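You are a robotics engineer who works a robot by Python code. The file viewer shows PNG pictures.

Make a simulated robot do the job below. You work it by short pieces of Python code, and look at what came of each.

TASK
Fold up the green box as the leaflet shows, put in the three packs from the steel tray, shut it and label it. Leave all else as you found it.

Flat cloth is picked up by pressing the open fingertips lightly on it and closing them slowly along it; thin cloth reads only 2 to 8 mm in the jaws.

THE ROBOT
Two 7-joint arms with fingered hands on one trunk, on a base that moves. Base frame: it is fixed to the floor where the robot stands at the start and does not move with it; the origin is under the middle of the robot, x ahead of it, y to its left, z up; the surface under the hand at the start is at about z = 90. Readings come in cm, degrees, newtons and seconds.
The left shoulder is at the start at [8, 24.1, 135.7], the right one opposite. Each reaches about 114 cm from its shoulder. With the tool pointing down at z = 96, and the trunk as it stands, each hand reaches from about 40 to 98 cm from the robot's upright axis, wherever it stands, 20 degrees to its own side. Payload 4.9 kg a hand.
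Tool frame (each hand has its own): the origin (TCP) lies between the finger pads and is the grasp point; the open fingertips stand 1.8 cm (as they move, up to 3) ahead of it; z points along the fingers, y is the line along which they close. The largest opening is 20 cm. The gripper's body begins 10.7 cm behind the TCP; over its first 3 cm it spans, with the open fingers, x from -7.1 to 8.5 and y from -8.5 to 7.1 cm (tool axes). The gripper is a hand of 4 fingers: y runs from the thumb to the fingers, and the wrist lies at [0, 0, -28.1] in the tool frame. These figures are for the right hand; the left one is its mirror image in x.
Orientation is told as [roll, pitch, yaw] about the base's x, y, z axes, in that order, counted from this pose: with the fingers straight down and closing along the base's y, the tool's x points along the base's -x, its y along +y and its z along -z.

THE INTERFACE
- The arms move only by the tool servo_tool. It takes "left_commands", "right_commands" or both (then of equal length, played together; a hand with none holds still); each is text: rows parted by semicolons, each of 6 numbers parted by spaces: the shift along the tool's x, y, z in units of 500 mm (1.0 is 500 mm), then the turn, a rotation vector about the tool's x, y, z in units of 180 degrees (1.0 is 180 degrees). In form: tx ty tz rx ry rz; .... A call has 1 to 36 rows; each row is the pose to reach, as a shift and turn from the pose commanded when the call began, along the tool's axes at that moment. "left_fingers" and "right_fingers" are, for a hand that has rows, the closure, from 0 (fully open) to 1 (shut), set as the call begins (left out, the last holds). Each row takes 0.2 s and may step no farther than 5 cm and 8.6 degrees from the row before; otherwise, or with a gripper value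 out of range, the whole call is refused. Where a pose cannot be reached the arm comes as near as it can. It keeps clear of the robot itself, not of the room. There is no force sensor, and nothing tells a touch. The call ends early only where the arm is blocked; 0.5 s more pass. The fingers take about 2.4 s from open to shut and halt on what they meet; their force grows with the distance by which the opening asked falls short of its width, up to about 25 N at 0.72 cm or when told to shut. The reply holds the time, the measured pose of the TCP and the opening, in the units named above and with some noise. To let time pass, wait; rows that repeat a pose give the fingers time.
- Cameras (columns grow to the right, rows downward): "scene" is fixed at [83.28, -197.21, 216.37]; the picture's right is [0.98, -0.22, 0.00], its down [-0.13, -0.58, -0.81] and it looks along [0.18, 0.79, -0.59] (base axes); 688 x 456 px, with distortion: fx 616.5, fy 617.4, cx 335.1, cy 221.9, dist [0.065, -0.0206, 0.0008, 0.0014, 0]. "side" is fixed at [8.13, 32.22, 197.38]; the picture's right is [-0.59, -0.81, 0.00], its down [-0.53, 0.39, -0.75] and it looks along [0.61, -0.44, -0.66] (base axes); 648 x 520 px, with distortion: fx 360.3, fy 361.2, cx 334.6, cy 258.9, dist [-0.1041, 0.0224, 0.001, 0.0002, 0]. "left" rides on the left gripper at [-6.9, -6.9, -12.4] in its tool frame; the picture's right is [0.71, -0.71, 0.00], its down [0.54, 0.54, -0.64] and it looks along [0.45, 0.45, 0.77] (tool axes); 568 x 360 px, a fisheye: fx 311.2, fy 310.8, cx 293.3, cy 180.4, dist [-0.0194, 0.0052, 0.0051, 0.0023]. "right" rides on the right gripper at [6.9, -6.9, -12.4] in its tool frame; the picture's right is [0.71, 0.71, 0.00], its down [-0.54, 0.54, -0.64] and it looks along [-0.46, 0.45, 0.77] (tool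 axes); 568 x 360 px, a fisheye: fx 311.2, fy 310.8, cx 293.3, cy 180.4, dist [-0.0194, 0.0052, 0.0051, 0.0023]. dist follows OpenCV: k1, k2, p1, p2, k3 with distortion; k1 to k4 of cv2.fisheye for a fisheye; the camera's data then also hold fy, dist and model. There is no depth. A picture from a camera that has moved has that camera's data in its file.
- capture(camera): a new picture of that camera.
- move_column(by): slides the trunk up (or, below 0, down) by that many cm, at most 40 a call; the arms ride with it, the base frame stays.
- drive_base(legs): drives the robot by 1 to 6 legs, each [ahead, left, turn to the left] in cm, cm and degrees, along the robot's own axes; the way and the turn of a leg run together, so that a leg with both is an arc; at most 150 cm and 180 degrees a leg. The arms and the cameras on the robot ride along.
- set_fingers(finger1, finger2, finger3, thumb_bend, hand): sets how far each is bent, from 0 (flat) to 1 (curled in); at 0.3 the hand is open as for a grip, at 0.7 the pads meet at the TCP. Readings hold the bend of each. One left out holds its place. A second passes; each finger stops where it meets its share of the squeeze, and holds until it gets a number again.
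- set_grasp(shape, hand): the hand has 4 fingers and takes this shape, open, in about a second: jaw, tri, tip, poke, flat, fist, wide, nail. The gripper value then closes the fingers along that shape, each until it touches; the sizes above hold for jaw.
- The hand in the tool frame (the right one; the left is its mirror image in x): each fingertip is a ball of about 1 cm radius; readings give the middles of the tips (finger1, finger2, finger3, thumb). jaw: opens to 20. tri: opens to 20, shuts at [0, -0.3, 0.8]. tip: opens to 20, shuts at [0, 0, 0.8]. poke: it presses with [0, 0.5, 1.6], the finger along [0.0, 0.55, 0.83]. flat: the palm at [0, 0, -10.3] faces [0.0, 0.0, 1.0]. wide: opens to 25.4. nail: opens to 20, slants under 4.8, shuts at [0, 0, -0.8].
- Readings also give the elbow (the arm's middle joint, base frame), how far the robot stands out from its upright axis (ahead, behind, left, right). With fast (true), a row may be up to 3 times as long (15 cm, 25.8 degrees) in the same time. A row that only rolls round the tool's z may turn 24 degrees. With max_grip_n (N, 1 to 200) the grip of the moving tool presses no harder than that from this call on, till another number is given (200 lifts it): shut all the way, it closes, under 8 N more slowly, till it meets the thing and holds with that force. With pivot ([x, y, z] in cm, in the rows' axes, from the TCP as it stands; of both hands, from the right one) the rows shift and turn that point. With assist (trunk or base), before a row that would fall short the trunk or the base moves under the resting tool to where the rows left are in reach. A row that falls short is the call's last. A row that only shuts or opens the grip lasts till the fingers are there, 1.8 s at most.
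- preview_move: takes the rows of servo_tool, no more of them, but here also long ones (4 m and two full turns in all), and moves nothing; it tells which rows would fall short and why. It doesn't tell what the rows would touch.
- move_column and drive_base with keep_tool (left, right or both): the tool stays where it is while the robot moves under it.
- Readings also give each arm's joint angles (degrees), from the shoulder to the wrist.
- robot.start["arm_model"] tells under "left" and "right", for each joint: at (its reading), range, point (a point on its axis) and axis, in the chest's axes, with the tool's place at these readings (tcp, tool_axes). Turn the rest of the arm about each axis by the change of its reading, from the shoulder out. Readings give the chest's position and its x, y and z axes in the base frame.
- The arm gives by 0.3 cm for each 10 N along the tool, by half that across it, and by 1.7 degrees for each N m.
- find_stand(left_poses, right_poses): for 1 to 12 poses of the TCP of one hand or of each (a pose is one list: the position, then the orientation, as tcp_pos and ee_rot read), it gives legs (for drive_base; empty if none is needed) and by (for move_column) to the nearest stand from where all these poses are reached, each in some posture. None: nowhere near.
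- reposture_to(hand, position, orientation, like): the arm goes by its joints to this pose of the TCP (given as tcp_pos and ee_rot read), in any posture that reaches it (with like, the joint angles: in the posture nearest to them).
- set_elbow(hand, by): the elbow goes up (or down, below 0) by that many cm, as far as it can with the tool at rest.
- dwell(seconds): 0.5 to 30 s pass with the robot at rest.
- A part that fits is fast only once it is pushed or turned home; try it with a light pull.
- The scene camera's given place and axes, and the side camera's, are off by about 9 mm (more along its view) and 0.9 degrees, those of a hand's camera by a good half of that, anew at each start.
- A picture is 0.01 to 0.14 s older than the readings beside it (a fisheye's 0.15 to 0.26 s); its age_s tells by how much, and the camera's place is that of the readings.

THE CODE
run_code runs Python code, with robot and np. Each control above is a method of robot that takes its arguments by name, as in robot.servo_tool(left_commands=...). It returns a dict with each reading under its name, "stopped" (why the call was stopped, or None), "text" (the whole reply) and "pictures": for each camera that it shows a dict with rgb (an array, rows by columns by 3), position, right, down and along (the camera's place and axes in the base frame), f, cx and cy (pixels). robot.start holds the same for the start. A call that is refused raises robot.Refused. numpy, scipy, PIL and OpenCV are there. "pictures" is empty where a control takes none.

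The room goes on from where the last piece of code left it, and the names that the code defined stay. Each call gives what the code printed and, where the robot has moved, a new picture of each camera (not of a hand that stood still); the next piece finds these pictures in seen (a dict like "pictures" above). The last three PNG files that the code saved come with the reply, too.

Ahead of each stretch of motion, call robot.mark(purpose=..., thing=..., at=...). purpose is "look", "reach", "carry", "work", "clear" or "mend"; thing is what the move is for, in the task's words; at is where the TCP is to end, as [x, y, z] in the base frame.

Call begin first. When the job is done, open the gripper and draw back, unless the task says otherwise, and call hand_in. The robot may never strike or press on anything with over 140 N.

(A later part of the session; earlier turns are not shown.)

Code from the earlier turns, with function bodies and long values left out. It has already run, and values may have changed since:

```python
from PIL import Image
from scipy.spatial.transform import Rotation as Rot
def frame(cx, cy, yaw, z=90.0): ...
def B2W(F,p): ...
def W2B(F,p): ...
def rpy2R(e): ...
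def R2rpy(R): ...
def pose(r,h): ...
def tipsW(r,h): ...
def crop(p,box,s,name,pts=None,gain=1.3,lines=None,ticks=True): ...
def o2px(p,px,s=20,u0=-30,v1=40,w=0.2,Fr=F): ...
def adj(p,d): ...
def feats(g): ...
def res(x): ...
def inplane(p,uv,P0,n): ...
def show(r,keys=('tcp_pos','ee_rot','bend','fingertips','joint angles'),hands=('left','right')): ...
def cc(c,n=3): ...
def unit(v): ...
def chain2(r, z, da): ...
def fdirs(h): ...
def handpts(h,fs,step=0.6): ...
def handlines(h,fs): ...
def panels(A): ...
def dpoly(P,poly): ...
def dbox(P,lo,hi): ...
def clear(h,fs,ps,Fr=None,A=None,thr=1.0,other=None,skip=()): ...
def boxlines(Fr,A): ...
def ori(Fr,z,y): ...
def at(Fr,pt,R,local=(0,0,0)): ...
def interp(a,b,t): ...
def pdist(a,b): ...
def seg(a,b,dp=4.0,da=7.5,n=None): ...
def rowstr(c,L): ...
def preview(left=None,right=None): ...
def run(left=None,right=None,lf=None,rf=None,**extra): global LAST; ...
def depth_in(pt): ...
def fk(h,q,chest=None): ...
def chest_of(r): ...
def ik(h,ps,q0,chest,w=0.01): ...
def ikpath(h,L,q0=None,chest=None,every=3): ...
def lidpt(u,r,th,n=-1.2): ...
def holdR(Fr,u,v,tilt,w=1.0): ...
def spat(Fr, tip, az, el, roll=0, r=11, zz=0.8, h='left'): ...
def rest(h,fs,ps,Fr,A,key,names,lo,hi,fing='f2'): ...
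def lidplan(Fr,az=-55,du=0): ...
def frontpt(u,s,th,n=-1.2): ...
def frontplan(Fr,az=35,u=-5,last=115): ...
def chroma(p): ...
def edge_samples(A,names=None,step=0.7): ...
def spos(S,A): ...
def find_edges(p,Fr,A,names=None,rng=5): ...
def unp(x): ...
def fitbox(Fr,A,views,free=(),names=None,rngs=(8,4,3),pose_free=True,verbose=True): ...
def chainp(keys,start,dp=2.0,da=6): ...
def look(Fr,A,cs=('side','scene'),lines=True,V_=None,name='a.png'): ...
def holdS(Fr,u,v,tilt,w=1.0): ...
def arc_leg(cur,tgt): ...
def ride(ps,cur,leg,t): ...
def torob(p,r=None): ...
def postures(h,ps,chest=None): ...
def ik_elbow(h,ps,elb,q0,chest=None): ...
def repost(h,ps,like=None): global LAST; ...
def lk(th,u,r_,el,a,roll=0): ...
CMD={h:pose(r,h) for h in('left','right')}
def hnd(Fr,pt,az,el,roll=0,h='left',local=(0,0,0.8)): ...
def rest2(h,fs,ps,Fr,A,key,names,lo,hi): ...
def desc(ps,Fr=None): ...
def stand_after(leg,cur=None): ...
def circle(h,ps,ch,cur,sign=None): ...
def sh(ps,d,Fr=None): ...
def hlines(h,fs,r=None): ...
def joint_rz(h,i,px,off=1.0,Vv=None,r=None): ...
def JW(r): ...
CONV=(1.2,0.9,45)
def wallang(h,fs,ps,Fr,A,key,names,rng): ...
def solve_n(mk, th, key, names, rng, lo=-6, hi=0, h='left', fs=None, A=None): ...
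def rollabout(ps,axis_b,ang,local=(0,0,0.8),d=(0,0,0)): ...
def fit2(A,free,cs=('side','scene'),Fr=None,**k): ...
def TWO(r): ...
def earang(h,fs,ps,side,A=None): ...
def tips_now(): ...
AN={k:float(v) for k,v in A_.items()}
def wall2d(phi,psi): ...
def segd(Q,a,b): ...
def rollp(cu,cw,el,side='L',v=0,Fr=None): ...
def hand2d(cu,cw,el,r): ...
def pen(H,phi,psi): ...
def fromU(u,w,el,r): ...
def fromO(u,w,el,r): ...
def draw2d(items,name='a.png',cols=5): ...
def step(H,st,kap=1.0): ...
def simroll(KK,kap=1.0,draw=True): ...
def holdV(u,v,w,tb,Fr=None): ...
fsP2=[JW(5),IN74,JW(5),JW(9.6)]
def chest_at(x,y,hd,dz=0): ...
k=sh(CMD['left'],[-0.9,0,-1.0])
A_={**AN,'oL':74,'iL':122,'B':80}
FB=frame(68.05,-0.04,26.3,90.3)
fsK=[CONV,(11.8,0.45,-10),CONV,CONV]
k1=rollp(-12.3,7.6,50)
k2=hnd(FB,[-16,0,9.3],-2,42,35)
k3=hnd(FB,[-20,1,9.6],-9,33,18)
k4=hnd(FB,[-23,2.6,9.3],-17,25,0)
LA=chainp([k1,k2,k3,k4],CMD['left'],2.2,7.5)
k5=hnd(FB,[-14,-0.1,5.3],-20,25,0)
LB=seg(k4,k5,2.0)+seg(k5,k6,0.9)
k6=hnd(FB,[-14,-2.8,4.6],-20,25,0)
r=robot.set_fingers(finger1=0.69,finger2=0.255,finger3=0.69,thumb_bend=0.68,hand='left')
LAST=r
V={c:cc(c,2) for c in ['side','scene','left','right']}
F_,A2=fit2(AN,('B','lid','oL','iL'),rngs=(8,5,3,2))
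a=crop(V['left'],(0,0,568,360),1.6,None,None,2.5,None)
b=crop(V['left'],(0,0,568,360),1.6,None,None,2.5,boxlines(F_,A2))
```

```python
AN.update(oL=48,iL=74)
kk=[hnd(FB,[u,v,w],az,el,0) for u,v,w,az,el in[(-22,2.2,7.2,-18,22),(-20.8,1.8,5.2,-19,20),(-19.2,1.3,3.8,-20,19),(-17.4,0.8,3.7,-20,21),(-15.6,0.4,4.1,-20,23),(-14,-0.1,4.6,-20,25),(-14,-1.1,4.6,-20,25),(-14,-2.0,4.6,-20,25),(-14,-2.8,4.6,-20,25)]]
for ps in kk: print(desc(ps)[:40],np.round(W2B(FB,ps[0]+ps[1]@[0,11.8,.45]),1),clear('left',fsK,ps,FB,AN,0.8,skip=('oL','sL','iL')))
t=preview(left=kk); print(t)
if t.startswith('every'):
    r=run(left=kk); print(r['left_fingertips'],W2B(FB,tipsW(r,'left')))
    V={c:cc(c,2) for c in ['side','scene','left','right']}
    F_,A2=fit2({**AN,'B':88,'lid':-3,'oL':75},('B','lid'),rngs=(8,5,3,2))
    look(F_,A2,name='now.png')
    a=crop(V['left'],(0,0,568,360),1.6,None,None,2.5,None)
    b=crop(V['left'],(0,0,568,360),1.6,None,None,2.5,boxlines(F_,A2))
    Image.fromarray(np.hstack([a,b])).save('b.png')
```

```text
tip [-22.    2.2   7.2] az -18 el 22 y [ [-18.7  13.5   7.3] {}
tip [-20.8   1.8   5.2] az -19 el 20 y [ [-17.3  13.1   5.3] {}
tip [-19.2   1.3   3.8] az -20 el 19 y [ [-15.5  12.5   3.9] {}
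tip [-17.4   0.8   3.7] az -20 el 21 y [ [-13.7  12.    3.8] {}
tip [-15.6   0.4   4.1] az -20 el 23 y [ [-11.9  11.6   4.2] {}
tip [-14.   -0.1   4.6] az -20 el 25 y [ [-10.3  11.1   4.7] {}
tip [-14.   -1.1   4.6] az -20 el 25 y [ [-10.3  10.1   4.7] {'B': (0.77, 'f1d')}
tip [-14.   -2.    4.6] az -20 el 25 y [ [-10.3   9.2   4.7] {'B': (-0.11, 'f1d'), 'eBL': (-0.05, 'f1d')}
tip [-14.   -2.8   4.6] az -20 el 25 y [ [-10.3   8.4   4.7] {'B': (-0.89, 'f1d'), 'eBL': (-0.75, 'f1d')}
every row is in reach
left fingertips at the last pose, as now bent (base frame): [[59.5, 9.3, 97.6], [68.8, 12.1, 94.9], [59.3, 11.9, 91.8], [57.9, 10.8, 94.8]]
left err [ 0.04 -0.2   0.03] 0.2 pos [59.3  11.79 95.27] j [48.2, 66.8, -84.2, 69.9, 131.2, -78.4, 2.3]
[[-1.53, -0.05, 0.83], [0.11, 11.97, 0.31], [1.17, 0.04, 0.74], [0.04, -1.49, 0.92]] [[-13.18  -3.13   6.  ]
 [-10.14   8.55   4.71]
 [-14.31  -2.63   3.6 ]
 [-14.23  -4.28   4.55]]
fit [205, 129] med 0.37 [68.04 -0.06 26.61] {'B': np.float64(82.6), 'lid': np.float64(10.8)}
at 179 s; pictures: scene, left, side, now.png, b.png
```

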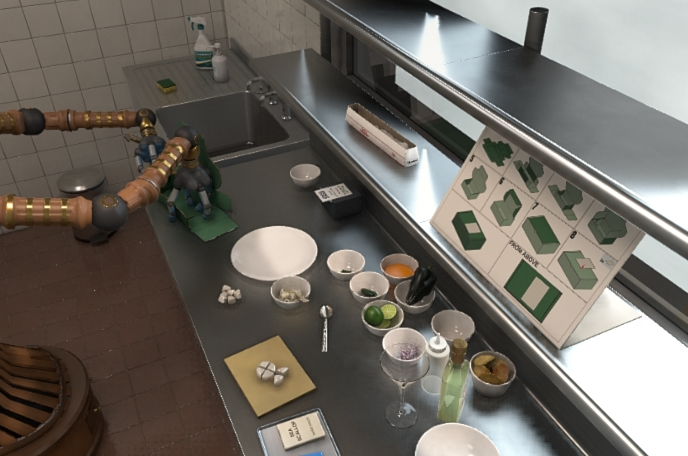

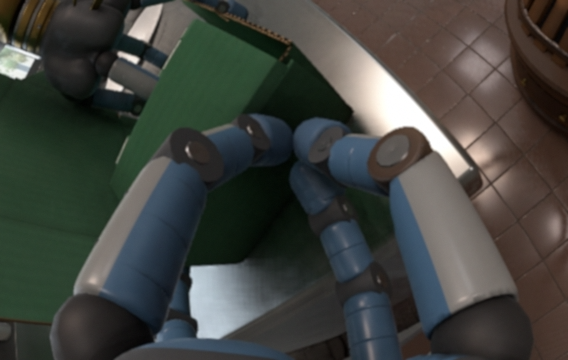

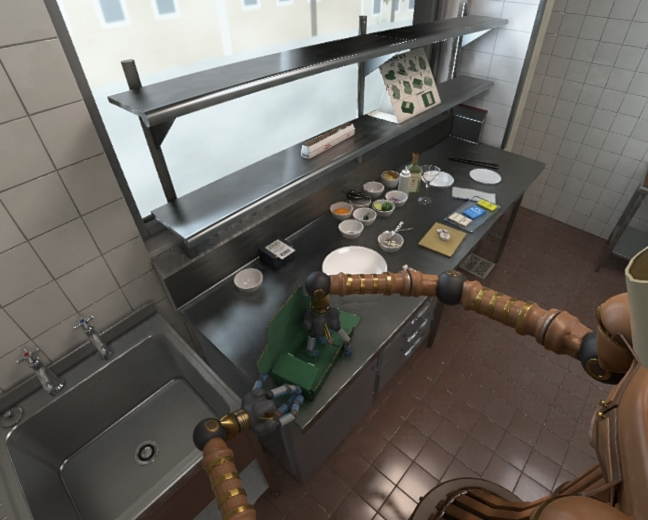

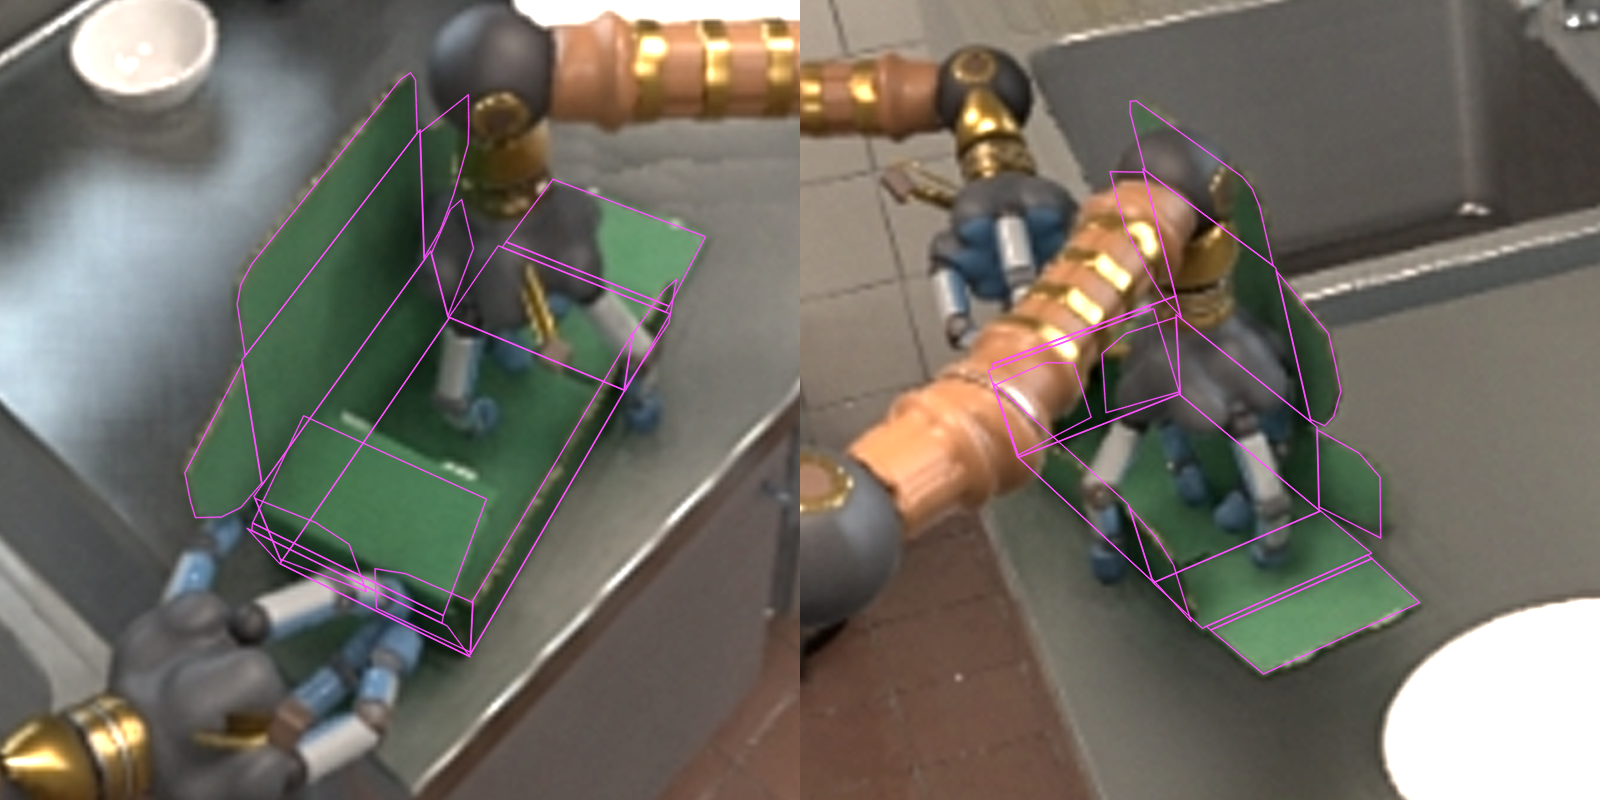

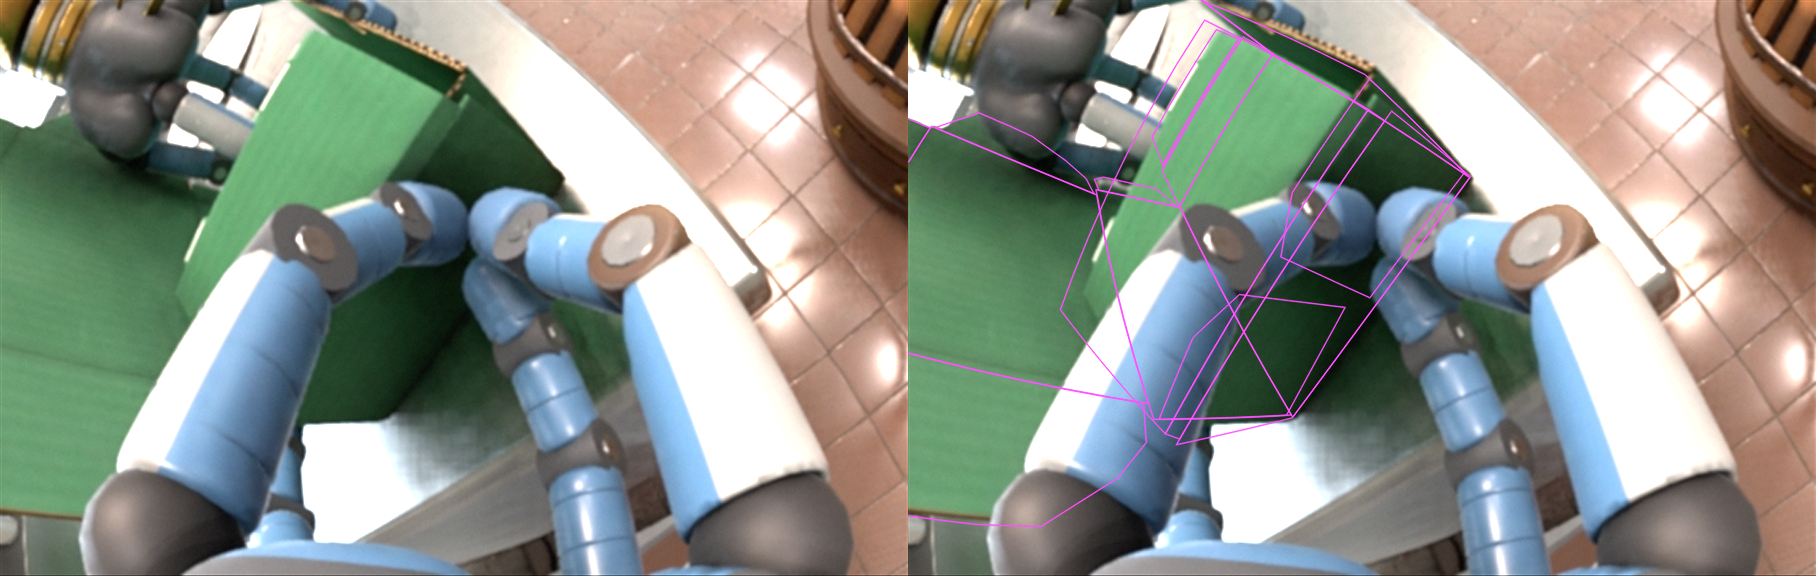

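```python
k=sh(CMD['left'],[0,-0.5,0])
r=run(left=[k]); print(r['left_fingertips'],W2B(FB,tipsW(r,'left')))
V={c:cc(c,3) for c in ['side','scene','left','right']}
F_,A2=fit2({**AN,'B':88,'lid':3,'oL':82,'iL':72},('B','lid','eBR','dR'),rngs=(6,4,3,2))
look(F_,A2,name='now.png')
a=crop(V['right'],(0,0,568,360),1.6,None,None,2.5,boxlines(F_,A2))
b=crop(V['left'],(0,0,568,360),1.6,None,None,2.5,boxlines(F_,A2))
Image.fromarray(np.hstack([a,b])).save('b.png')
```

```text
left err [-0.01 -0.08  0.01] 0.2 pos [58.8  11.69 95.25] j [48.9, 66.4, -84.4, 71.1, 130.8, -77.9, 2.7]
[[-0.94, 0.09, 0.75], [0.03, 11.79, 0.39], [1.17, 0.04, 0.74], [0.04, -1.49, 0.92]] [[-13.57  -3.38   5.49]
 [-10.28   7.88   4.74]
 [-14.43  -3.12   3.58]
 [-14.35  -4.78   4.53]]
fit [199, 128] med 0.47 [67.78  0.01 27.78] {'B': np.float64(83.1), 'lid': np.float64(9.9), 'eBR': np.float64(-18.4), 'dR': np.float64(1.2)}
at 179 s; pictures: scene, left, side, now.png, b.png
```

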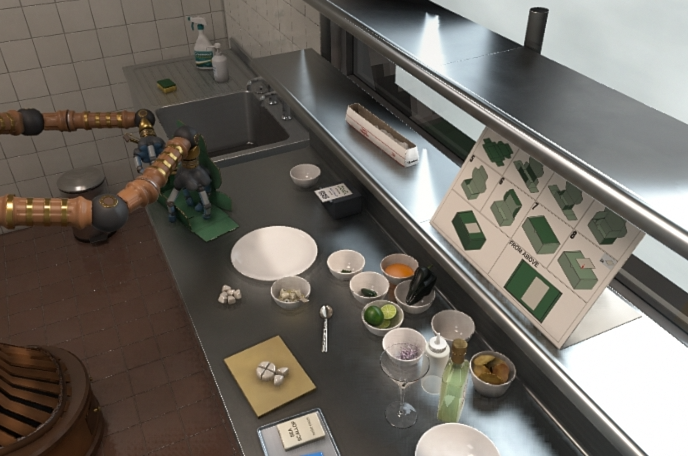

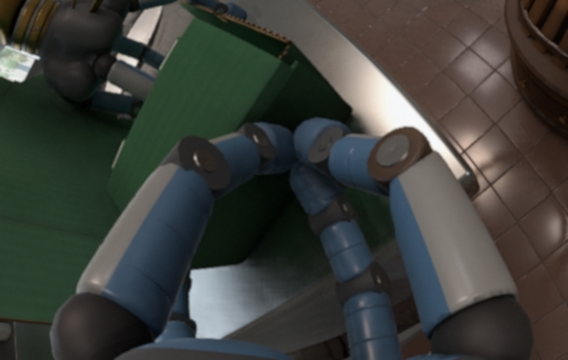

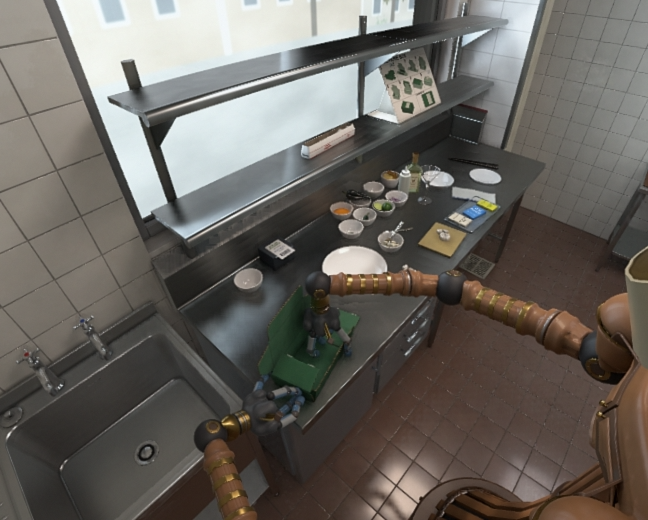

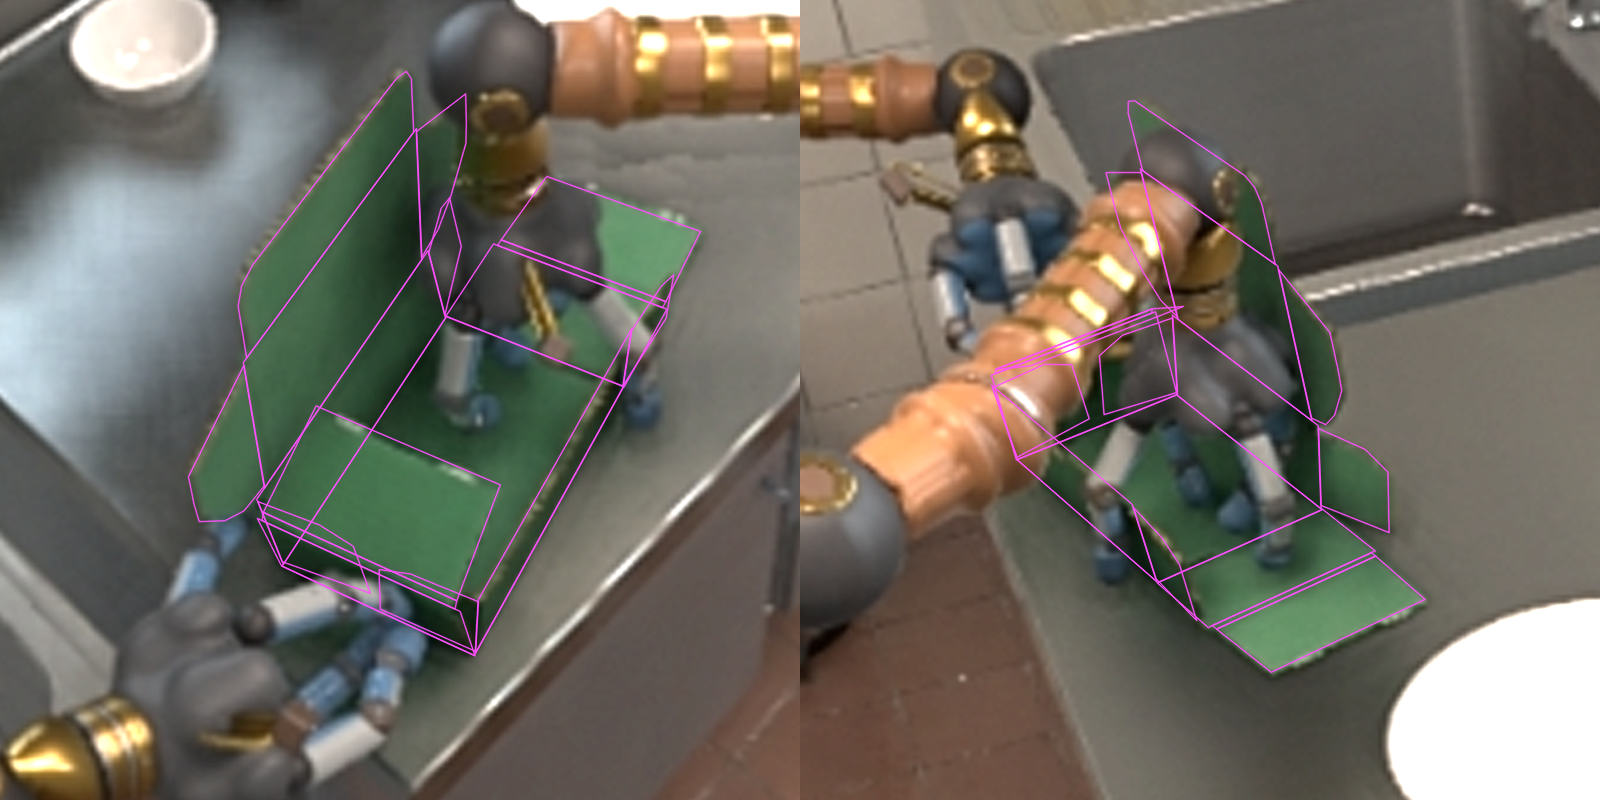

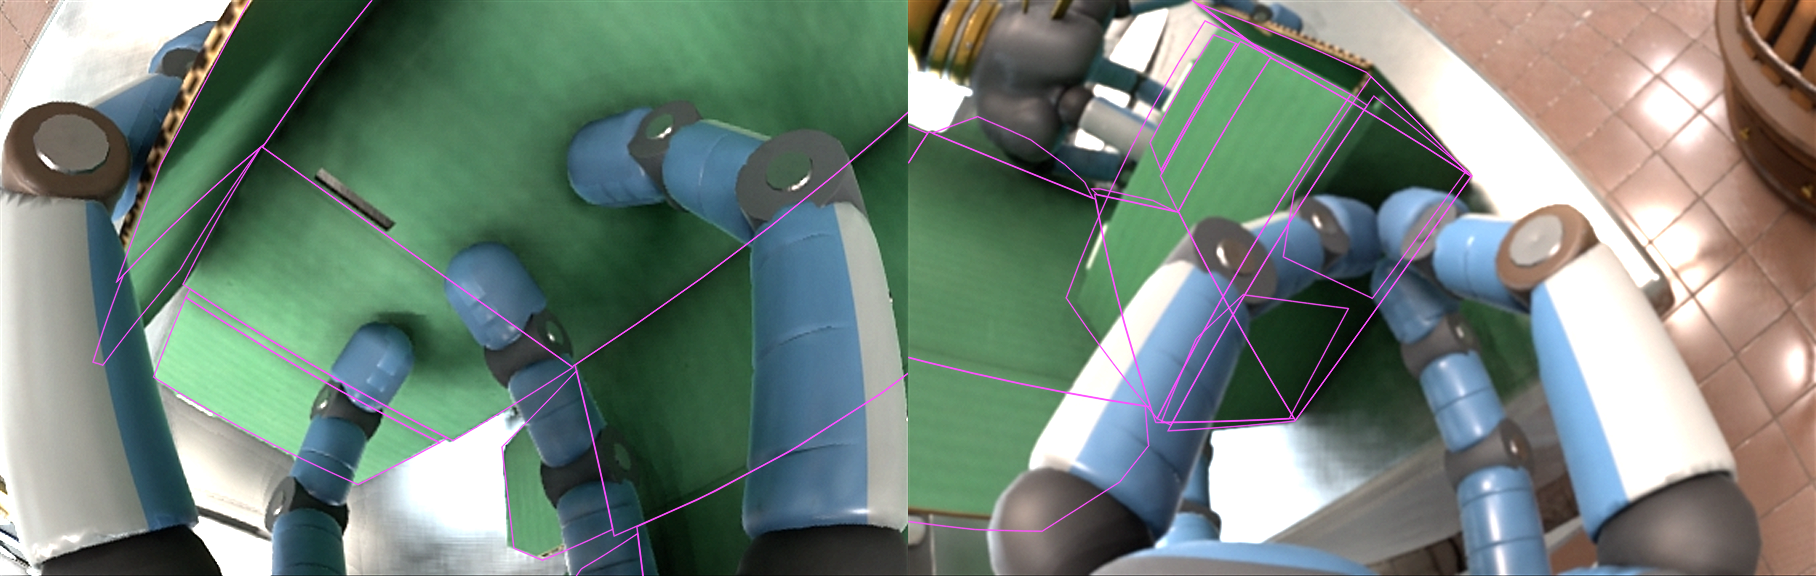

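```python
FB=F_; print(desc(CMD['left']),desc(pose(LAST,'right')))
c0=CMD['left']; c1=(c0[0],c0[1]@Rot.from_euler('z',5,degrees=True).as_matrix()); c2=(c0[0],c0[1]@Rot.from_euler('z',10,degrees=True).as_matrix())
c1=sh(c1,[0,0.15,0]); c2=sh(c2,[0,0.3,0]); c3=sh(c2,[0,-0.35,0]); c4=sh(c2,[0,-0.7,0])
for c_ in(c0,c1,c2,c3,c4): print(np.round(W2B(FB,c_[0]+c_[1]@[0,11.8,.4]),2),clear('left',fsK,c_,FB,{**AN,'B':88,'lid':0},0.8,skip=('oL','sL','iL')))
r=run(left=[c1,c2,c3,c4],right=[sh(CMD['right'],[0,0,-0.45])]); print(r['left_fingertips'],W2B(FB,tipsW(r,'left')),r['right_fingertips'])
V={c:cc(c,3) for c in ['side','scene','left','right']}
F_,A2=fit2({**AN,'B':88,'lid':3,'oL':82,'iL':72,'eBR':-18},('B','lid','eBR','dR'),rngs=(6,4,3,2))
look(F_,A2,name='now.png')
a=crop(V['right'],(0,0,568,360),1.6,None,None,2.5,boxlines(F_,A2))
b=crop(V['left'],(0,0,568,360),1.6,None,None,2.5,boxlines(F_,A2))
Image.fromarray(np.hstack([a,b])).save('b.png')
```

```text
tip [-13.9  -2.7   4.6] az -21 el 25 y [ 0.37  0.93 -0.  ] tip [9.5 0.3 1. ] az -85 el 88 y [ 0.04  1.   -0.03]
[-9.93  8.39  4.77] {'B': (0.0, 'f1d'), 'eBL': (0.18, 'f1d')}
[-9.54  8.34  5.7 ] {'B': (-0.08, 'f1d'), 'eBL': (0.17, 'f1d'), 'lid': (0.59, 'f1d'), 'dL': (0.62, 'f1m')}
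[-9.19  8.2   6.63] {'B': (-0.24, 'f1d'), 'eBL': (0.1, 'f1d'), 'lid': (-0.06, 'f1d'), 'dL': (0.04, 'f1d')}
[-9.19  7.85  6.63] {'B': (-0.59, 'f1d'), 'eBL': (-0.22, 'f1d'), 'lid': (-0.38, 'f1d'), 'dL': (-0.26, 'f1d')}
[-9.19  7.5   6.63] {'B': (-0.94, 'f1d'), 'eBL': (-0.5, 'f1d'), 'lid': (-0.68, 'f1d'), 'dL': (-0.53, 'f1m')}
left err [ 0.18  0.17 -0.2 ] 1.0 pos [58.64 11.75 95.04] j [49.5, 65.8, -83.9, 72.0, 129.8, -77.7, -5.7]
right err [ 0.15 -0.02  1.36] 1.1 pos [72.53 -8.11 92.21] j [18.1, 74.0, -75.2, 67.2, 70.0, -97.3, 35.4]
[[-1.55, -0.38, 0.97], [-0.25, 11.93, 0.43], [1.17, 0.04, 0.74], [0.04, -1.49, 0.92]] [[-13.47  -3.74   5.66]
 [ -9.2    7.86   6.5 ]
 [-14.39  -2.47   3.39]
 [-14.51  -4.24   4.1 ]] [[4.63, -0.21, 0.83], [0.09, -0.02, 0.15], [-4.62, -0.13, 0.89], [0.0, -10.37, 0.85]]
fit [209, 133] med 0.35 [67.48 -0.37 29.37] {'B': np.float64(86.2), 'lid': np.float64(2.2), 'eBR': np.float64(-19.2), 'dR': np.float64(-0.4)}
at 181 s; pictures: scene, right, left, side, now.png, b.png
```

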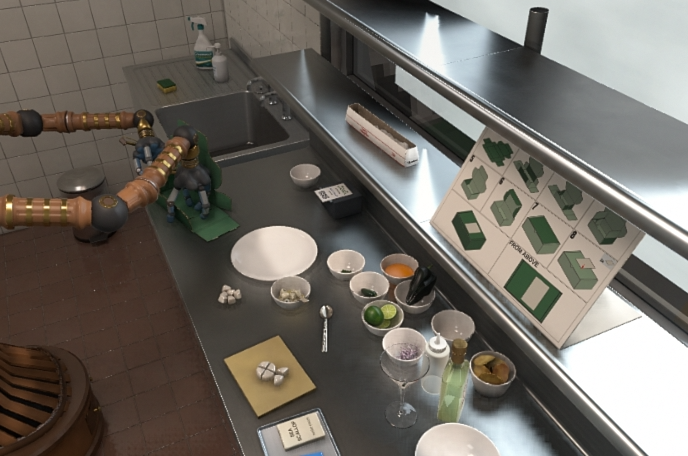

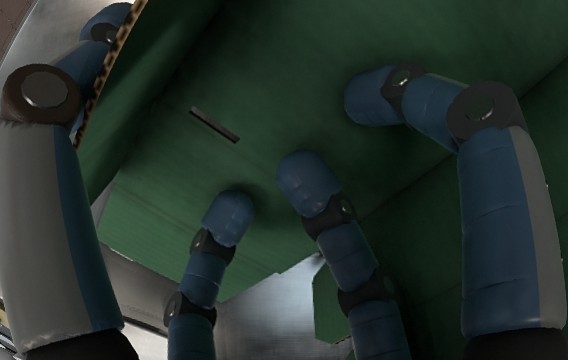

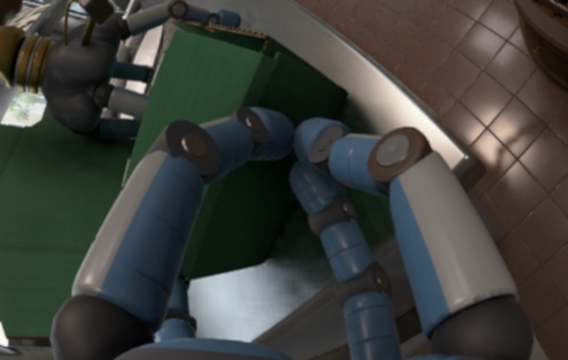

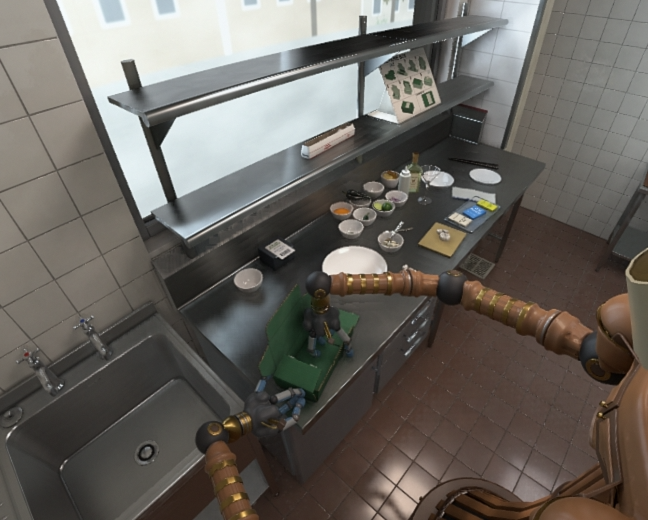

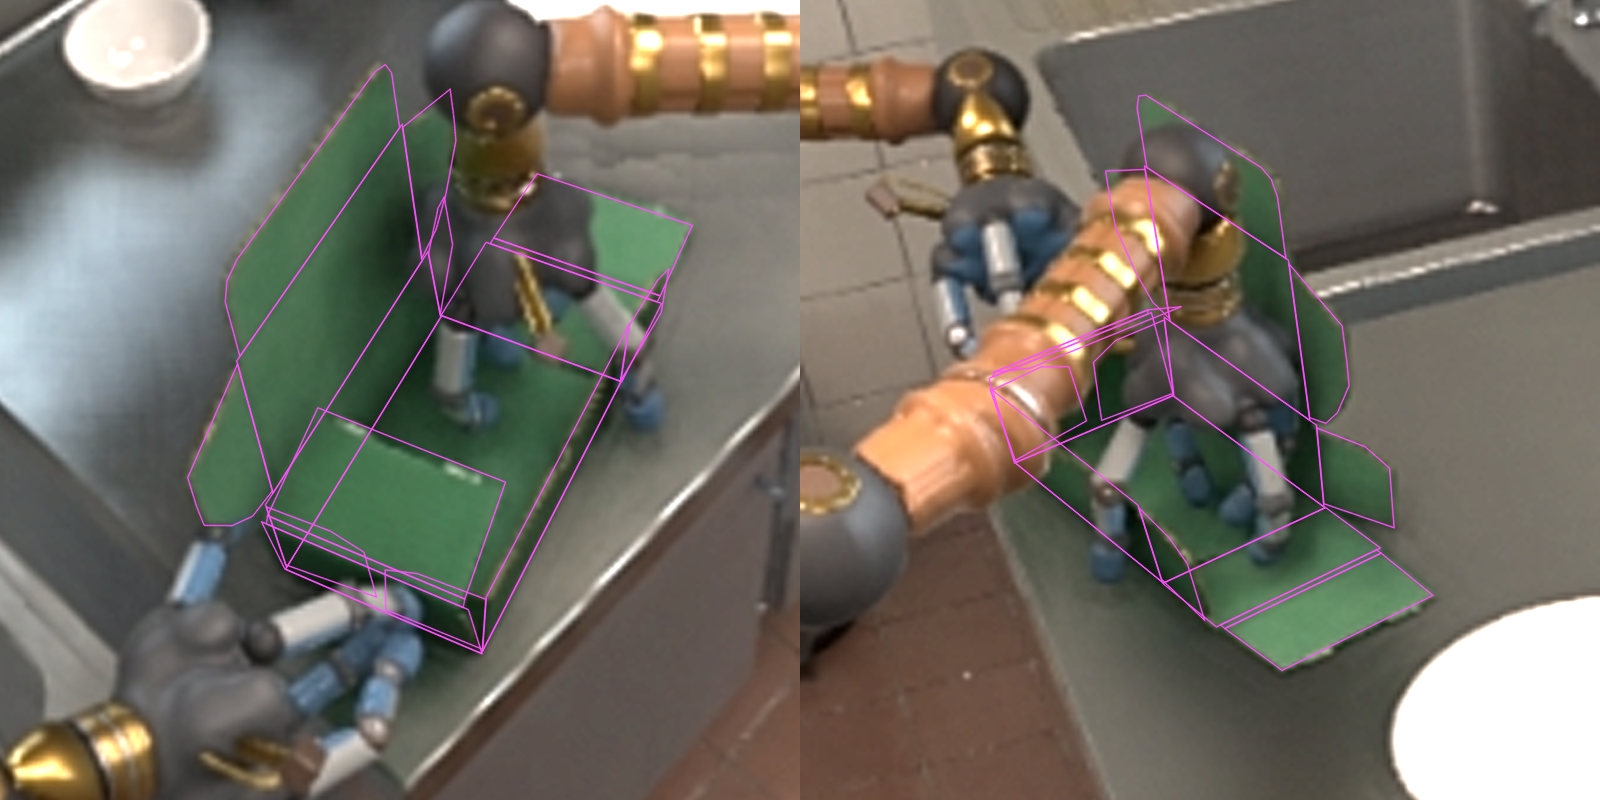

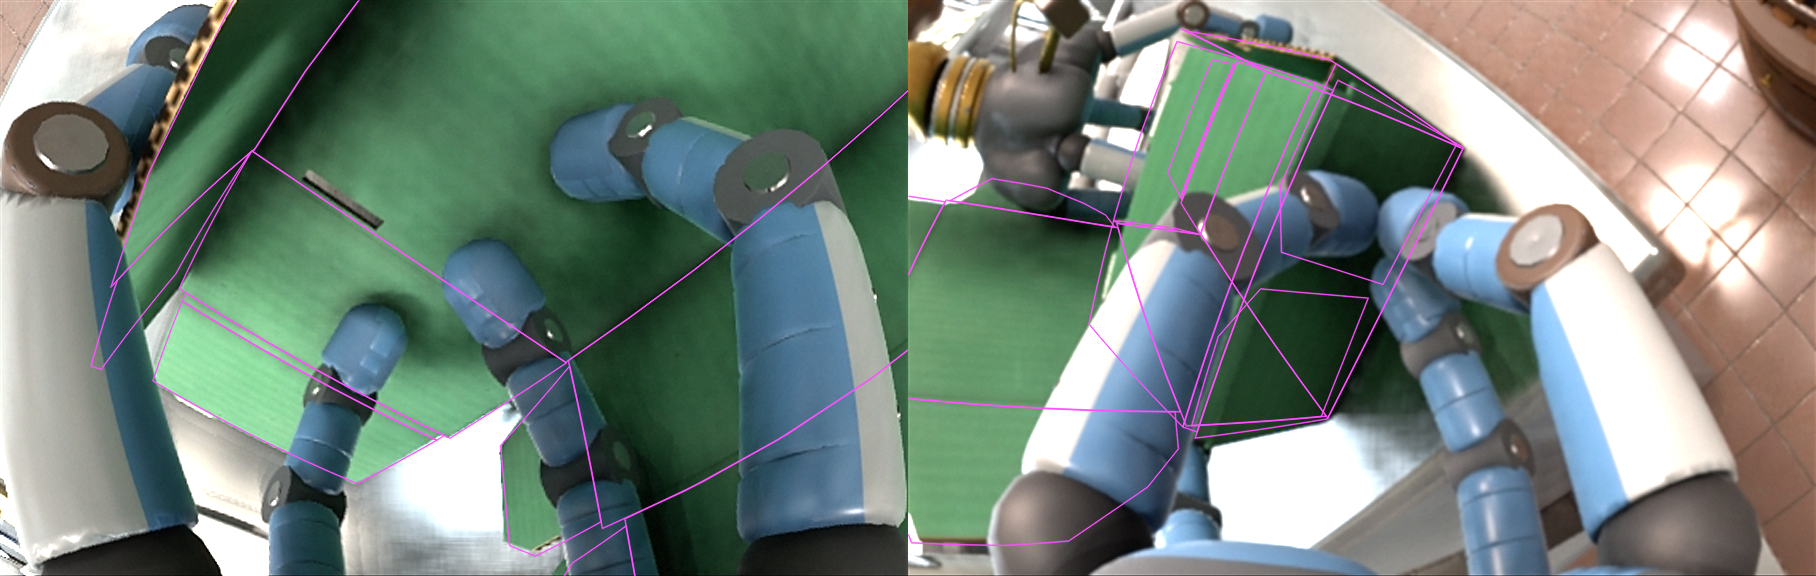

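```python
FB=F_; AN.update(B=86,lid=2,eBR=-19,F=84); print(desc(CMD['left']))
kk=[hnd(FB,[u,v,w],az,el,ro) for u,v,w,az,el,ro in[(-14.4,-1.6,4.6,-22,25,8),(-15.8,-0.4,4.3,-21,23,4),(-17.6,0.2,4.0,-20,21,1),(-19.6,0.3,4.2,-18,20,0),(-21.6,0.2,5,-15,20,2)]]
for ps in kk: print(desc(ps)[:40],np.round(W2B(FB,ps[0]+ps[1]@[0,11.8,.45]),1),clear('left',fsK,ps,FB,AN,0.8,skip=('oL','sL','iL')))
e0=rollp(*fromO(-20.5,4.0,24,5)[:3],v=-0.3)
LB=seg(kk[-1],hnd(FB,[-22.5,-0.2,6.5],-5,21,22),2,6)+seg(hnd(FB,[-22.5,-0.2,6.5],-5,21,22),e0,2,6)
for i,ps in enumerate(LB):
    f2=max(5,11.8-0.8*i); o=min(5,1.2+0.8*i)
    print(i,desc(ps)[:40],clear('left',[JW(o),JW(min(f2,11)),JW(o),JW(o)],ps,FB,AN,0.8))
t=preview(left=kk+LB); print(t)
if t.startswith('every'):
    robot.mark(purpose="reach",thing="left side wall of green box",at=[float(x) for x in e0[0]])
    r=run(left=kk)
    r=run(left=LB,lf=0.6); print(r['left_fingertips'])
    r=robot.set_fingers(thumb_bend=0.41,hand='right'); LAST=r; print(r['right_fingertips'],r['left_fingertips'])
    V={c:cc(c,3) for c in ['side','scene','left','right']}
    F_,A2=fit2(AN,('B','lid','oL','iL'),rngs=(6,4,3,2))
    look(F_,A2,name='now.png')
    a=crop(V['right'],(0,0,568,360),1.6,None,None,2.5,boxlines(F_,A2))
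    b=crop(V['left'],(0,0,568,360),1.6,None,None,2.5,boxlines(F_,A2))
    Image.fromarray(np.hstack([a,b])).save('b.png')
```

```text
tip [-14.2  -2.3   4.6] az -23 el 25 y [0.45 0.88 0.16]
tip [-14.4  -1.6   4.6] az -22 el 25 y [ [-9.7  9.1  6.2] {'B': (0.45, 'f1d'), 'eBL': (0.65, 'f1d'), 'lid': (0.69, 'f1d')}
tip [-15.8  -0.4   4.3] az -21 el 23 y [ [-11.6  10.6   5.2] {}
tip [-17.6   0.2   4. ] az -20 el 21 y [ [-13.8  11.4   4.3] {}
tip [-19.6   0.3   4.2] az -18 el 20 y [ [-16.3  11.6   4.3] {}
tip [-21.6   0.2   5. ] az -15 el 20 y [ [-18.7  11.6   5.5] {}
0 tip [-21.8   0.1   5.4] az -13 el 21 y [ {}
1 tip [-22.   -0.    5.7] az -10 el 21 y [ {}
2 tip [-22.3  -0.1   6.1] az -8 el 21 y [0 {}
3 tip [-22.5  -0.2   6.5] az -5 el 21 y [0 {}
4 tip [-21.6  -0.2   6.7] az -4 el 22 y [0 {}
5 tip [-20.8  -0.3   6.9] az -3 el 23 y [0 {}
6 tip [-19.9  -0.3   7. ] az -1 el 23 y [0 {}
7 tip [-19.1  -0.3   7.2] az -0 el 24 y [0 {}
every row is in reach
left fingertips at the last pose, as now bent (base frame): [[57.0, 14.7, 98.3], [66.6, 17.0, 105.5], [58.5, 16.6, 96.7], [56.8, 15.7, 96.5]]
left err [ 0.17 -0.12 -0.09] 0.1 pos [57.04 19.16 95.48] j [56.7, 63.8, -83.3, 70.7, 133.2, -78.0, -0.7]
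left err [ 0.04 -0.21 -0.07] 0.3 pos [57.55 16.52 97.79] j [65.0, 59.7, -82.0, 90.8, 117.1, -61.8, -21.9]
[[-4.97, 0.0, 0.88], [0.02, 5.02, 0.84], [4.89, 0.07, 0.87], [0.0, -5.02, 0.76]]
[[4.58, -0.18, 0.67], [-0.05, 0.05, 0.2], [-4.42, 0.0, 0.74], [-0.04, -8.04, 0.83]] [[-4.97, 0.0, 0.88], [0.02, 5.02, 0.84], [4.89, 0.07, 0.87], [0.0, -5.02, 0.76]]
fit [206, 145] med 0.27 [67.72 -0.4  29.51] {'B': np.float64(83.5), 'lid': np.float64(7.5), 'oL': np.float64(63.3), 'iL': np.float64(37.6)}
at 186 s; pictures: scene, right, left, side, now.png, b.png
```

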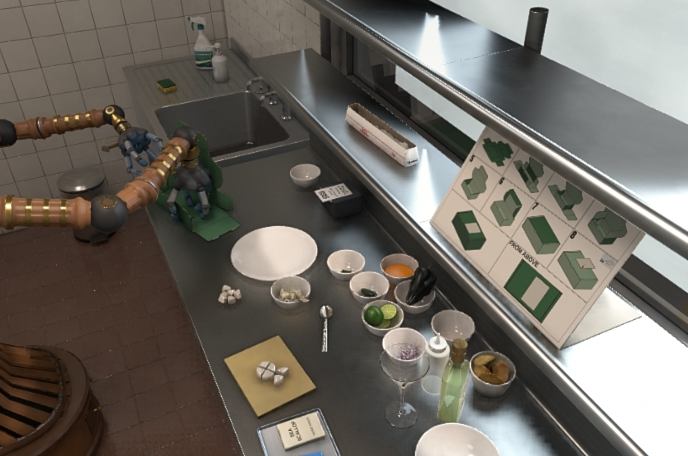

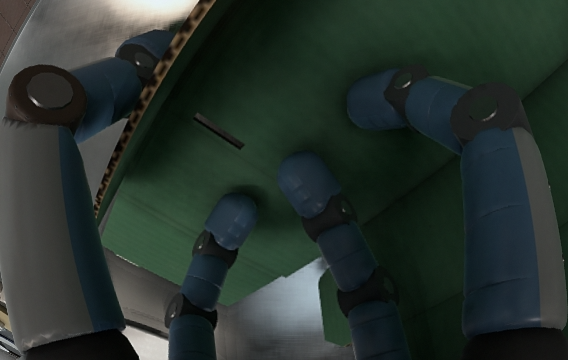

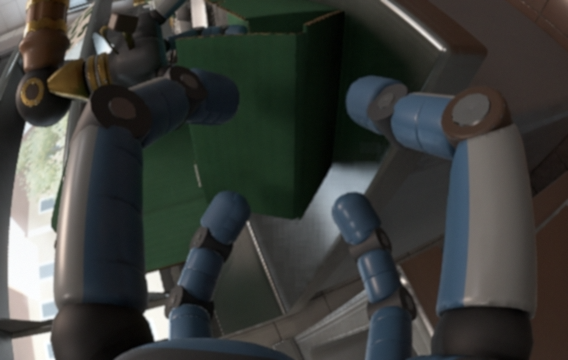

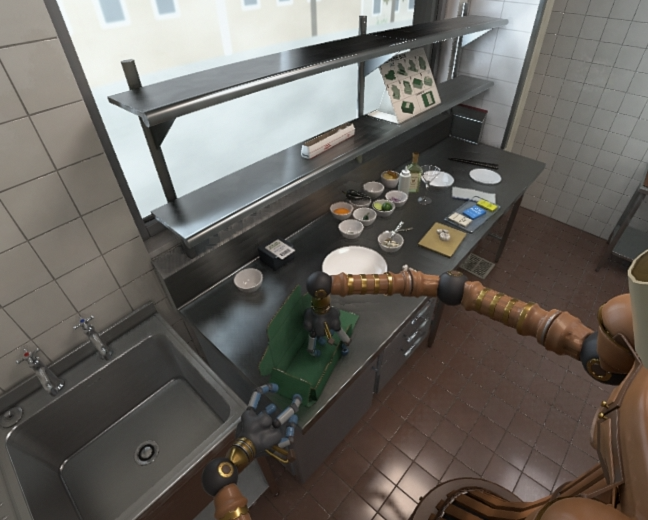

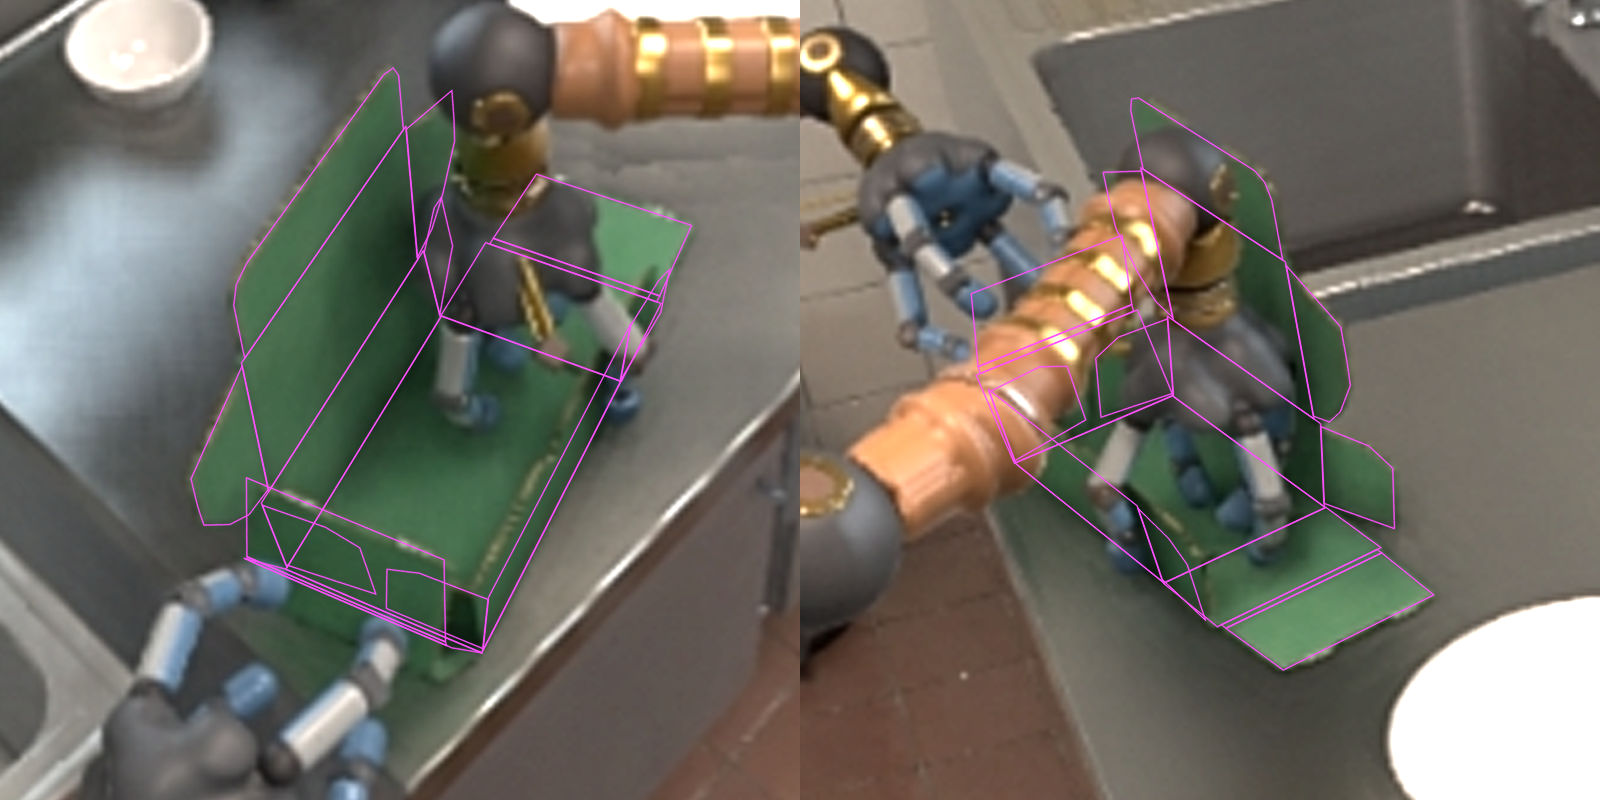

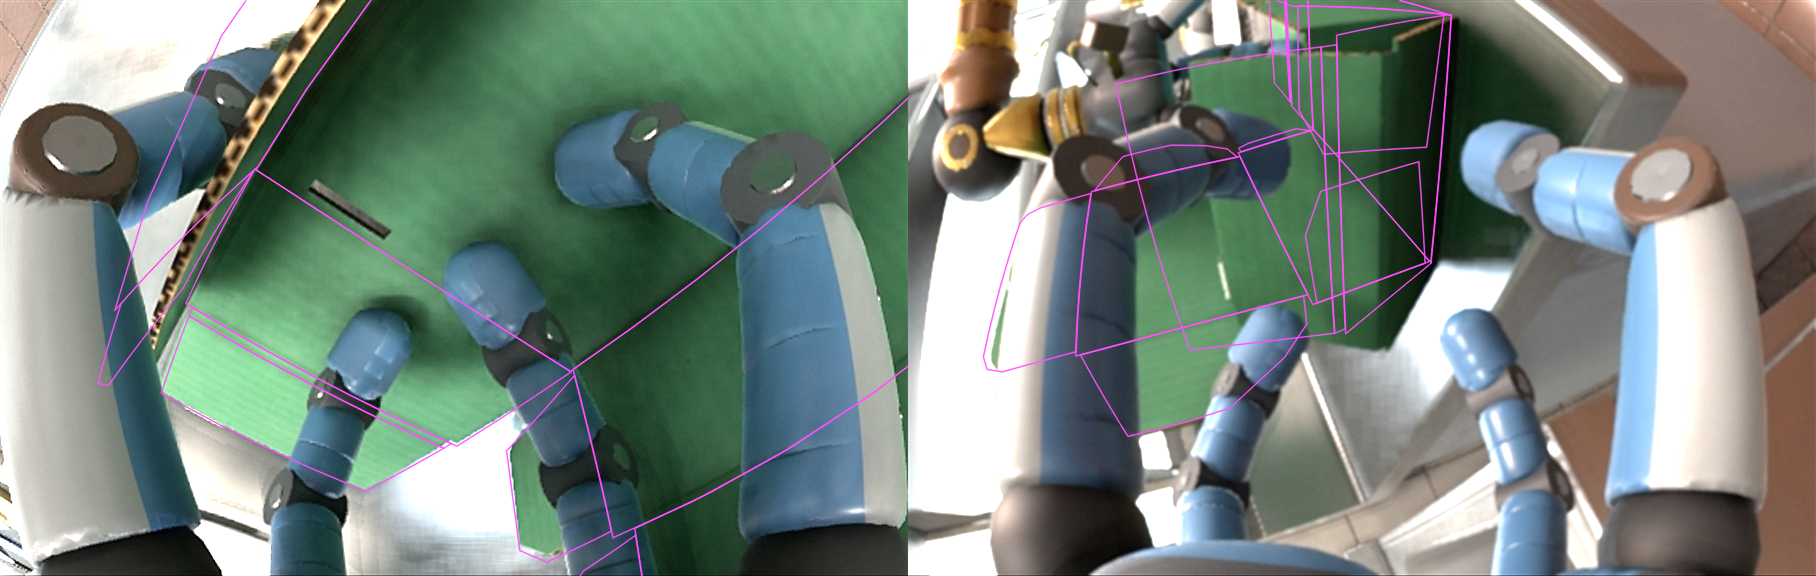

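```python
FB=frame(67.7,-0.4,29.5,90.3); AN.update(B=84.5,lid=5.5,F=93)
KE=[fromO(*a,5.0) for a in[(-18.6,4.1,26),(-16.8,4.4,28),(-15.2,4.8,31),(-13.6,5.1,34),(-12.4,5.2,39),(-12.33,4.9,46),(-12.33,4.6,53),(-12.33,4.25,60),(-12.33,4.0,68),(-12.33,3.9,76),(-12.33,3.8,83)]]
rows=[rollp(*k[:3],v=-0.3) for k in KE]
for ps in rows:
    c_=clear('left',[JW(5)]*4,ps,FB,AN,0.8,skip=('oL','iL','sL','eFL','eBL'),other=('right',fsP2,pose(LAST,'right')))
    if c_: print(desc(ps)[:40],c_)
t=preview(left=rows); print(t)
if t.startswith('every'):
    robot.mark(purpose="work",thing="roll left inner wall of green box over",at=[float(x) for x in rows[-1][0]])
    r=run(left=rows); print(r['left_fingertips'],W2B(FB,tipsW(r,'left')))
    V={c:cc(c,3) for c in ['side','scene','left','right']}
    A_={**AN,'oL':90,'iL':131}
    F_,A2=fit2(A_,('B','lid'),rngs=(5,3,2))
    a=crop(V['left'],(0,0,568,360),1.6,None,None,2.5,None)
    b=crop(V['left'],(0,0,568,360),1.6,None,None,2.5,boxlines(F_,A2))
    Image.fromarray(np.hstack([a,b])).save('b.png')
```

```text
tip [-8.8 -0.3  4.2] az 0 el 83 y [0.7   {'F': (0.8, 'f0m'), 'hand': (3.92, 'f0p')}
every row is in reach
left fingertips at the last pose, as now bent (base frame): [[61.7, 2.1, 94.9], [67.9, 5.6, 94.9], [64.4, 11.6, 94.1], [58.3, 8.2, 94.1]]
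left err [-0.08 -0.18  0.12] 0.2 pos [62.97  7.03 95.44] j [31.5, 93.1, -99.9, 85.9, 96.4, -73.9, 22.1]
[[-4.97, 0.0, 0.88], [0.02, 5.02, 0.84], [5.07, 0.06, 0.73], [0.0, -5.02, 0.76]] [[ -5.19  -3.97   4.68]
 [ -5.19   3.11   4.73]
 [-12.23   3.16   4.  ]
 [-12.22  -4.01   3.96]]
fit [157, 160] med 0.36 [67.74 -0.5  29.62] {'B': np.float64(85.6), 'lid': np.float64(4.4)}
at 188 s; pictures: scene, left, side, b.png
```

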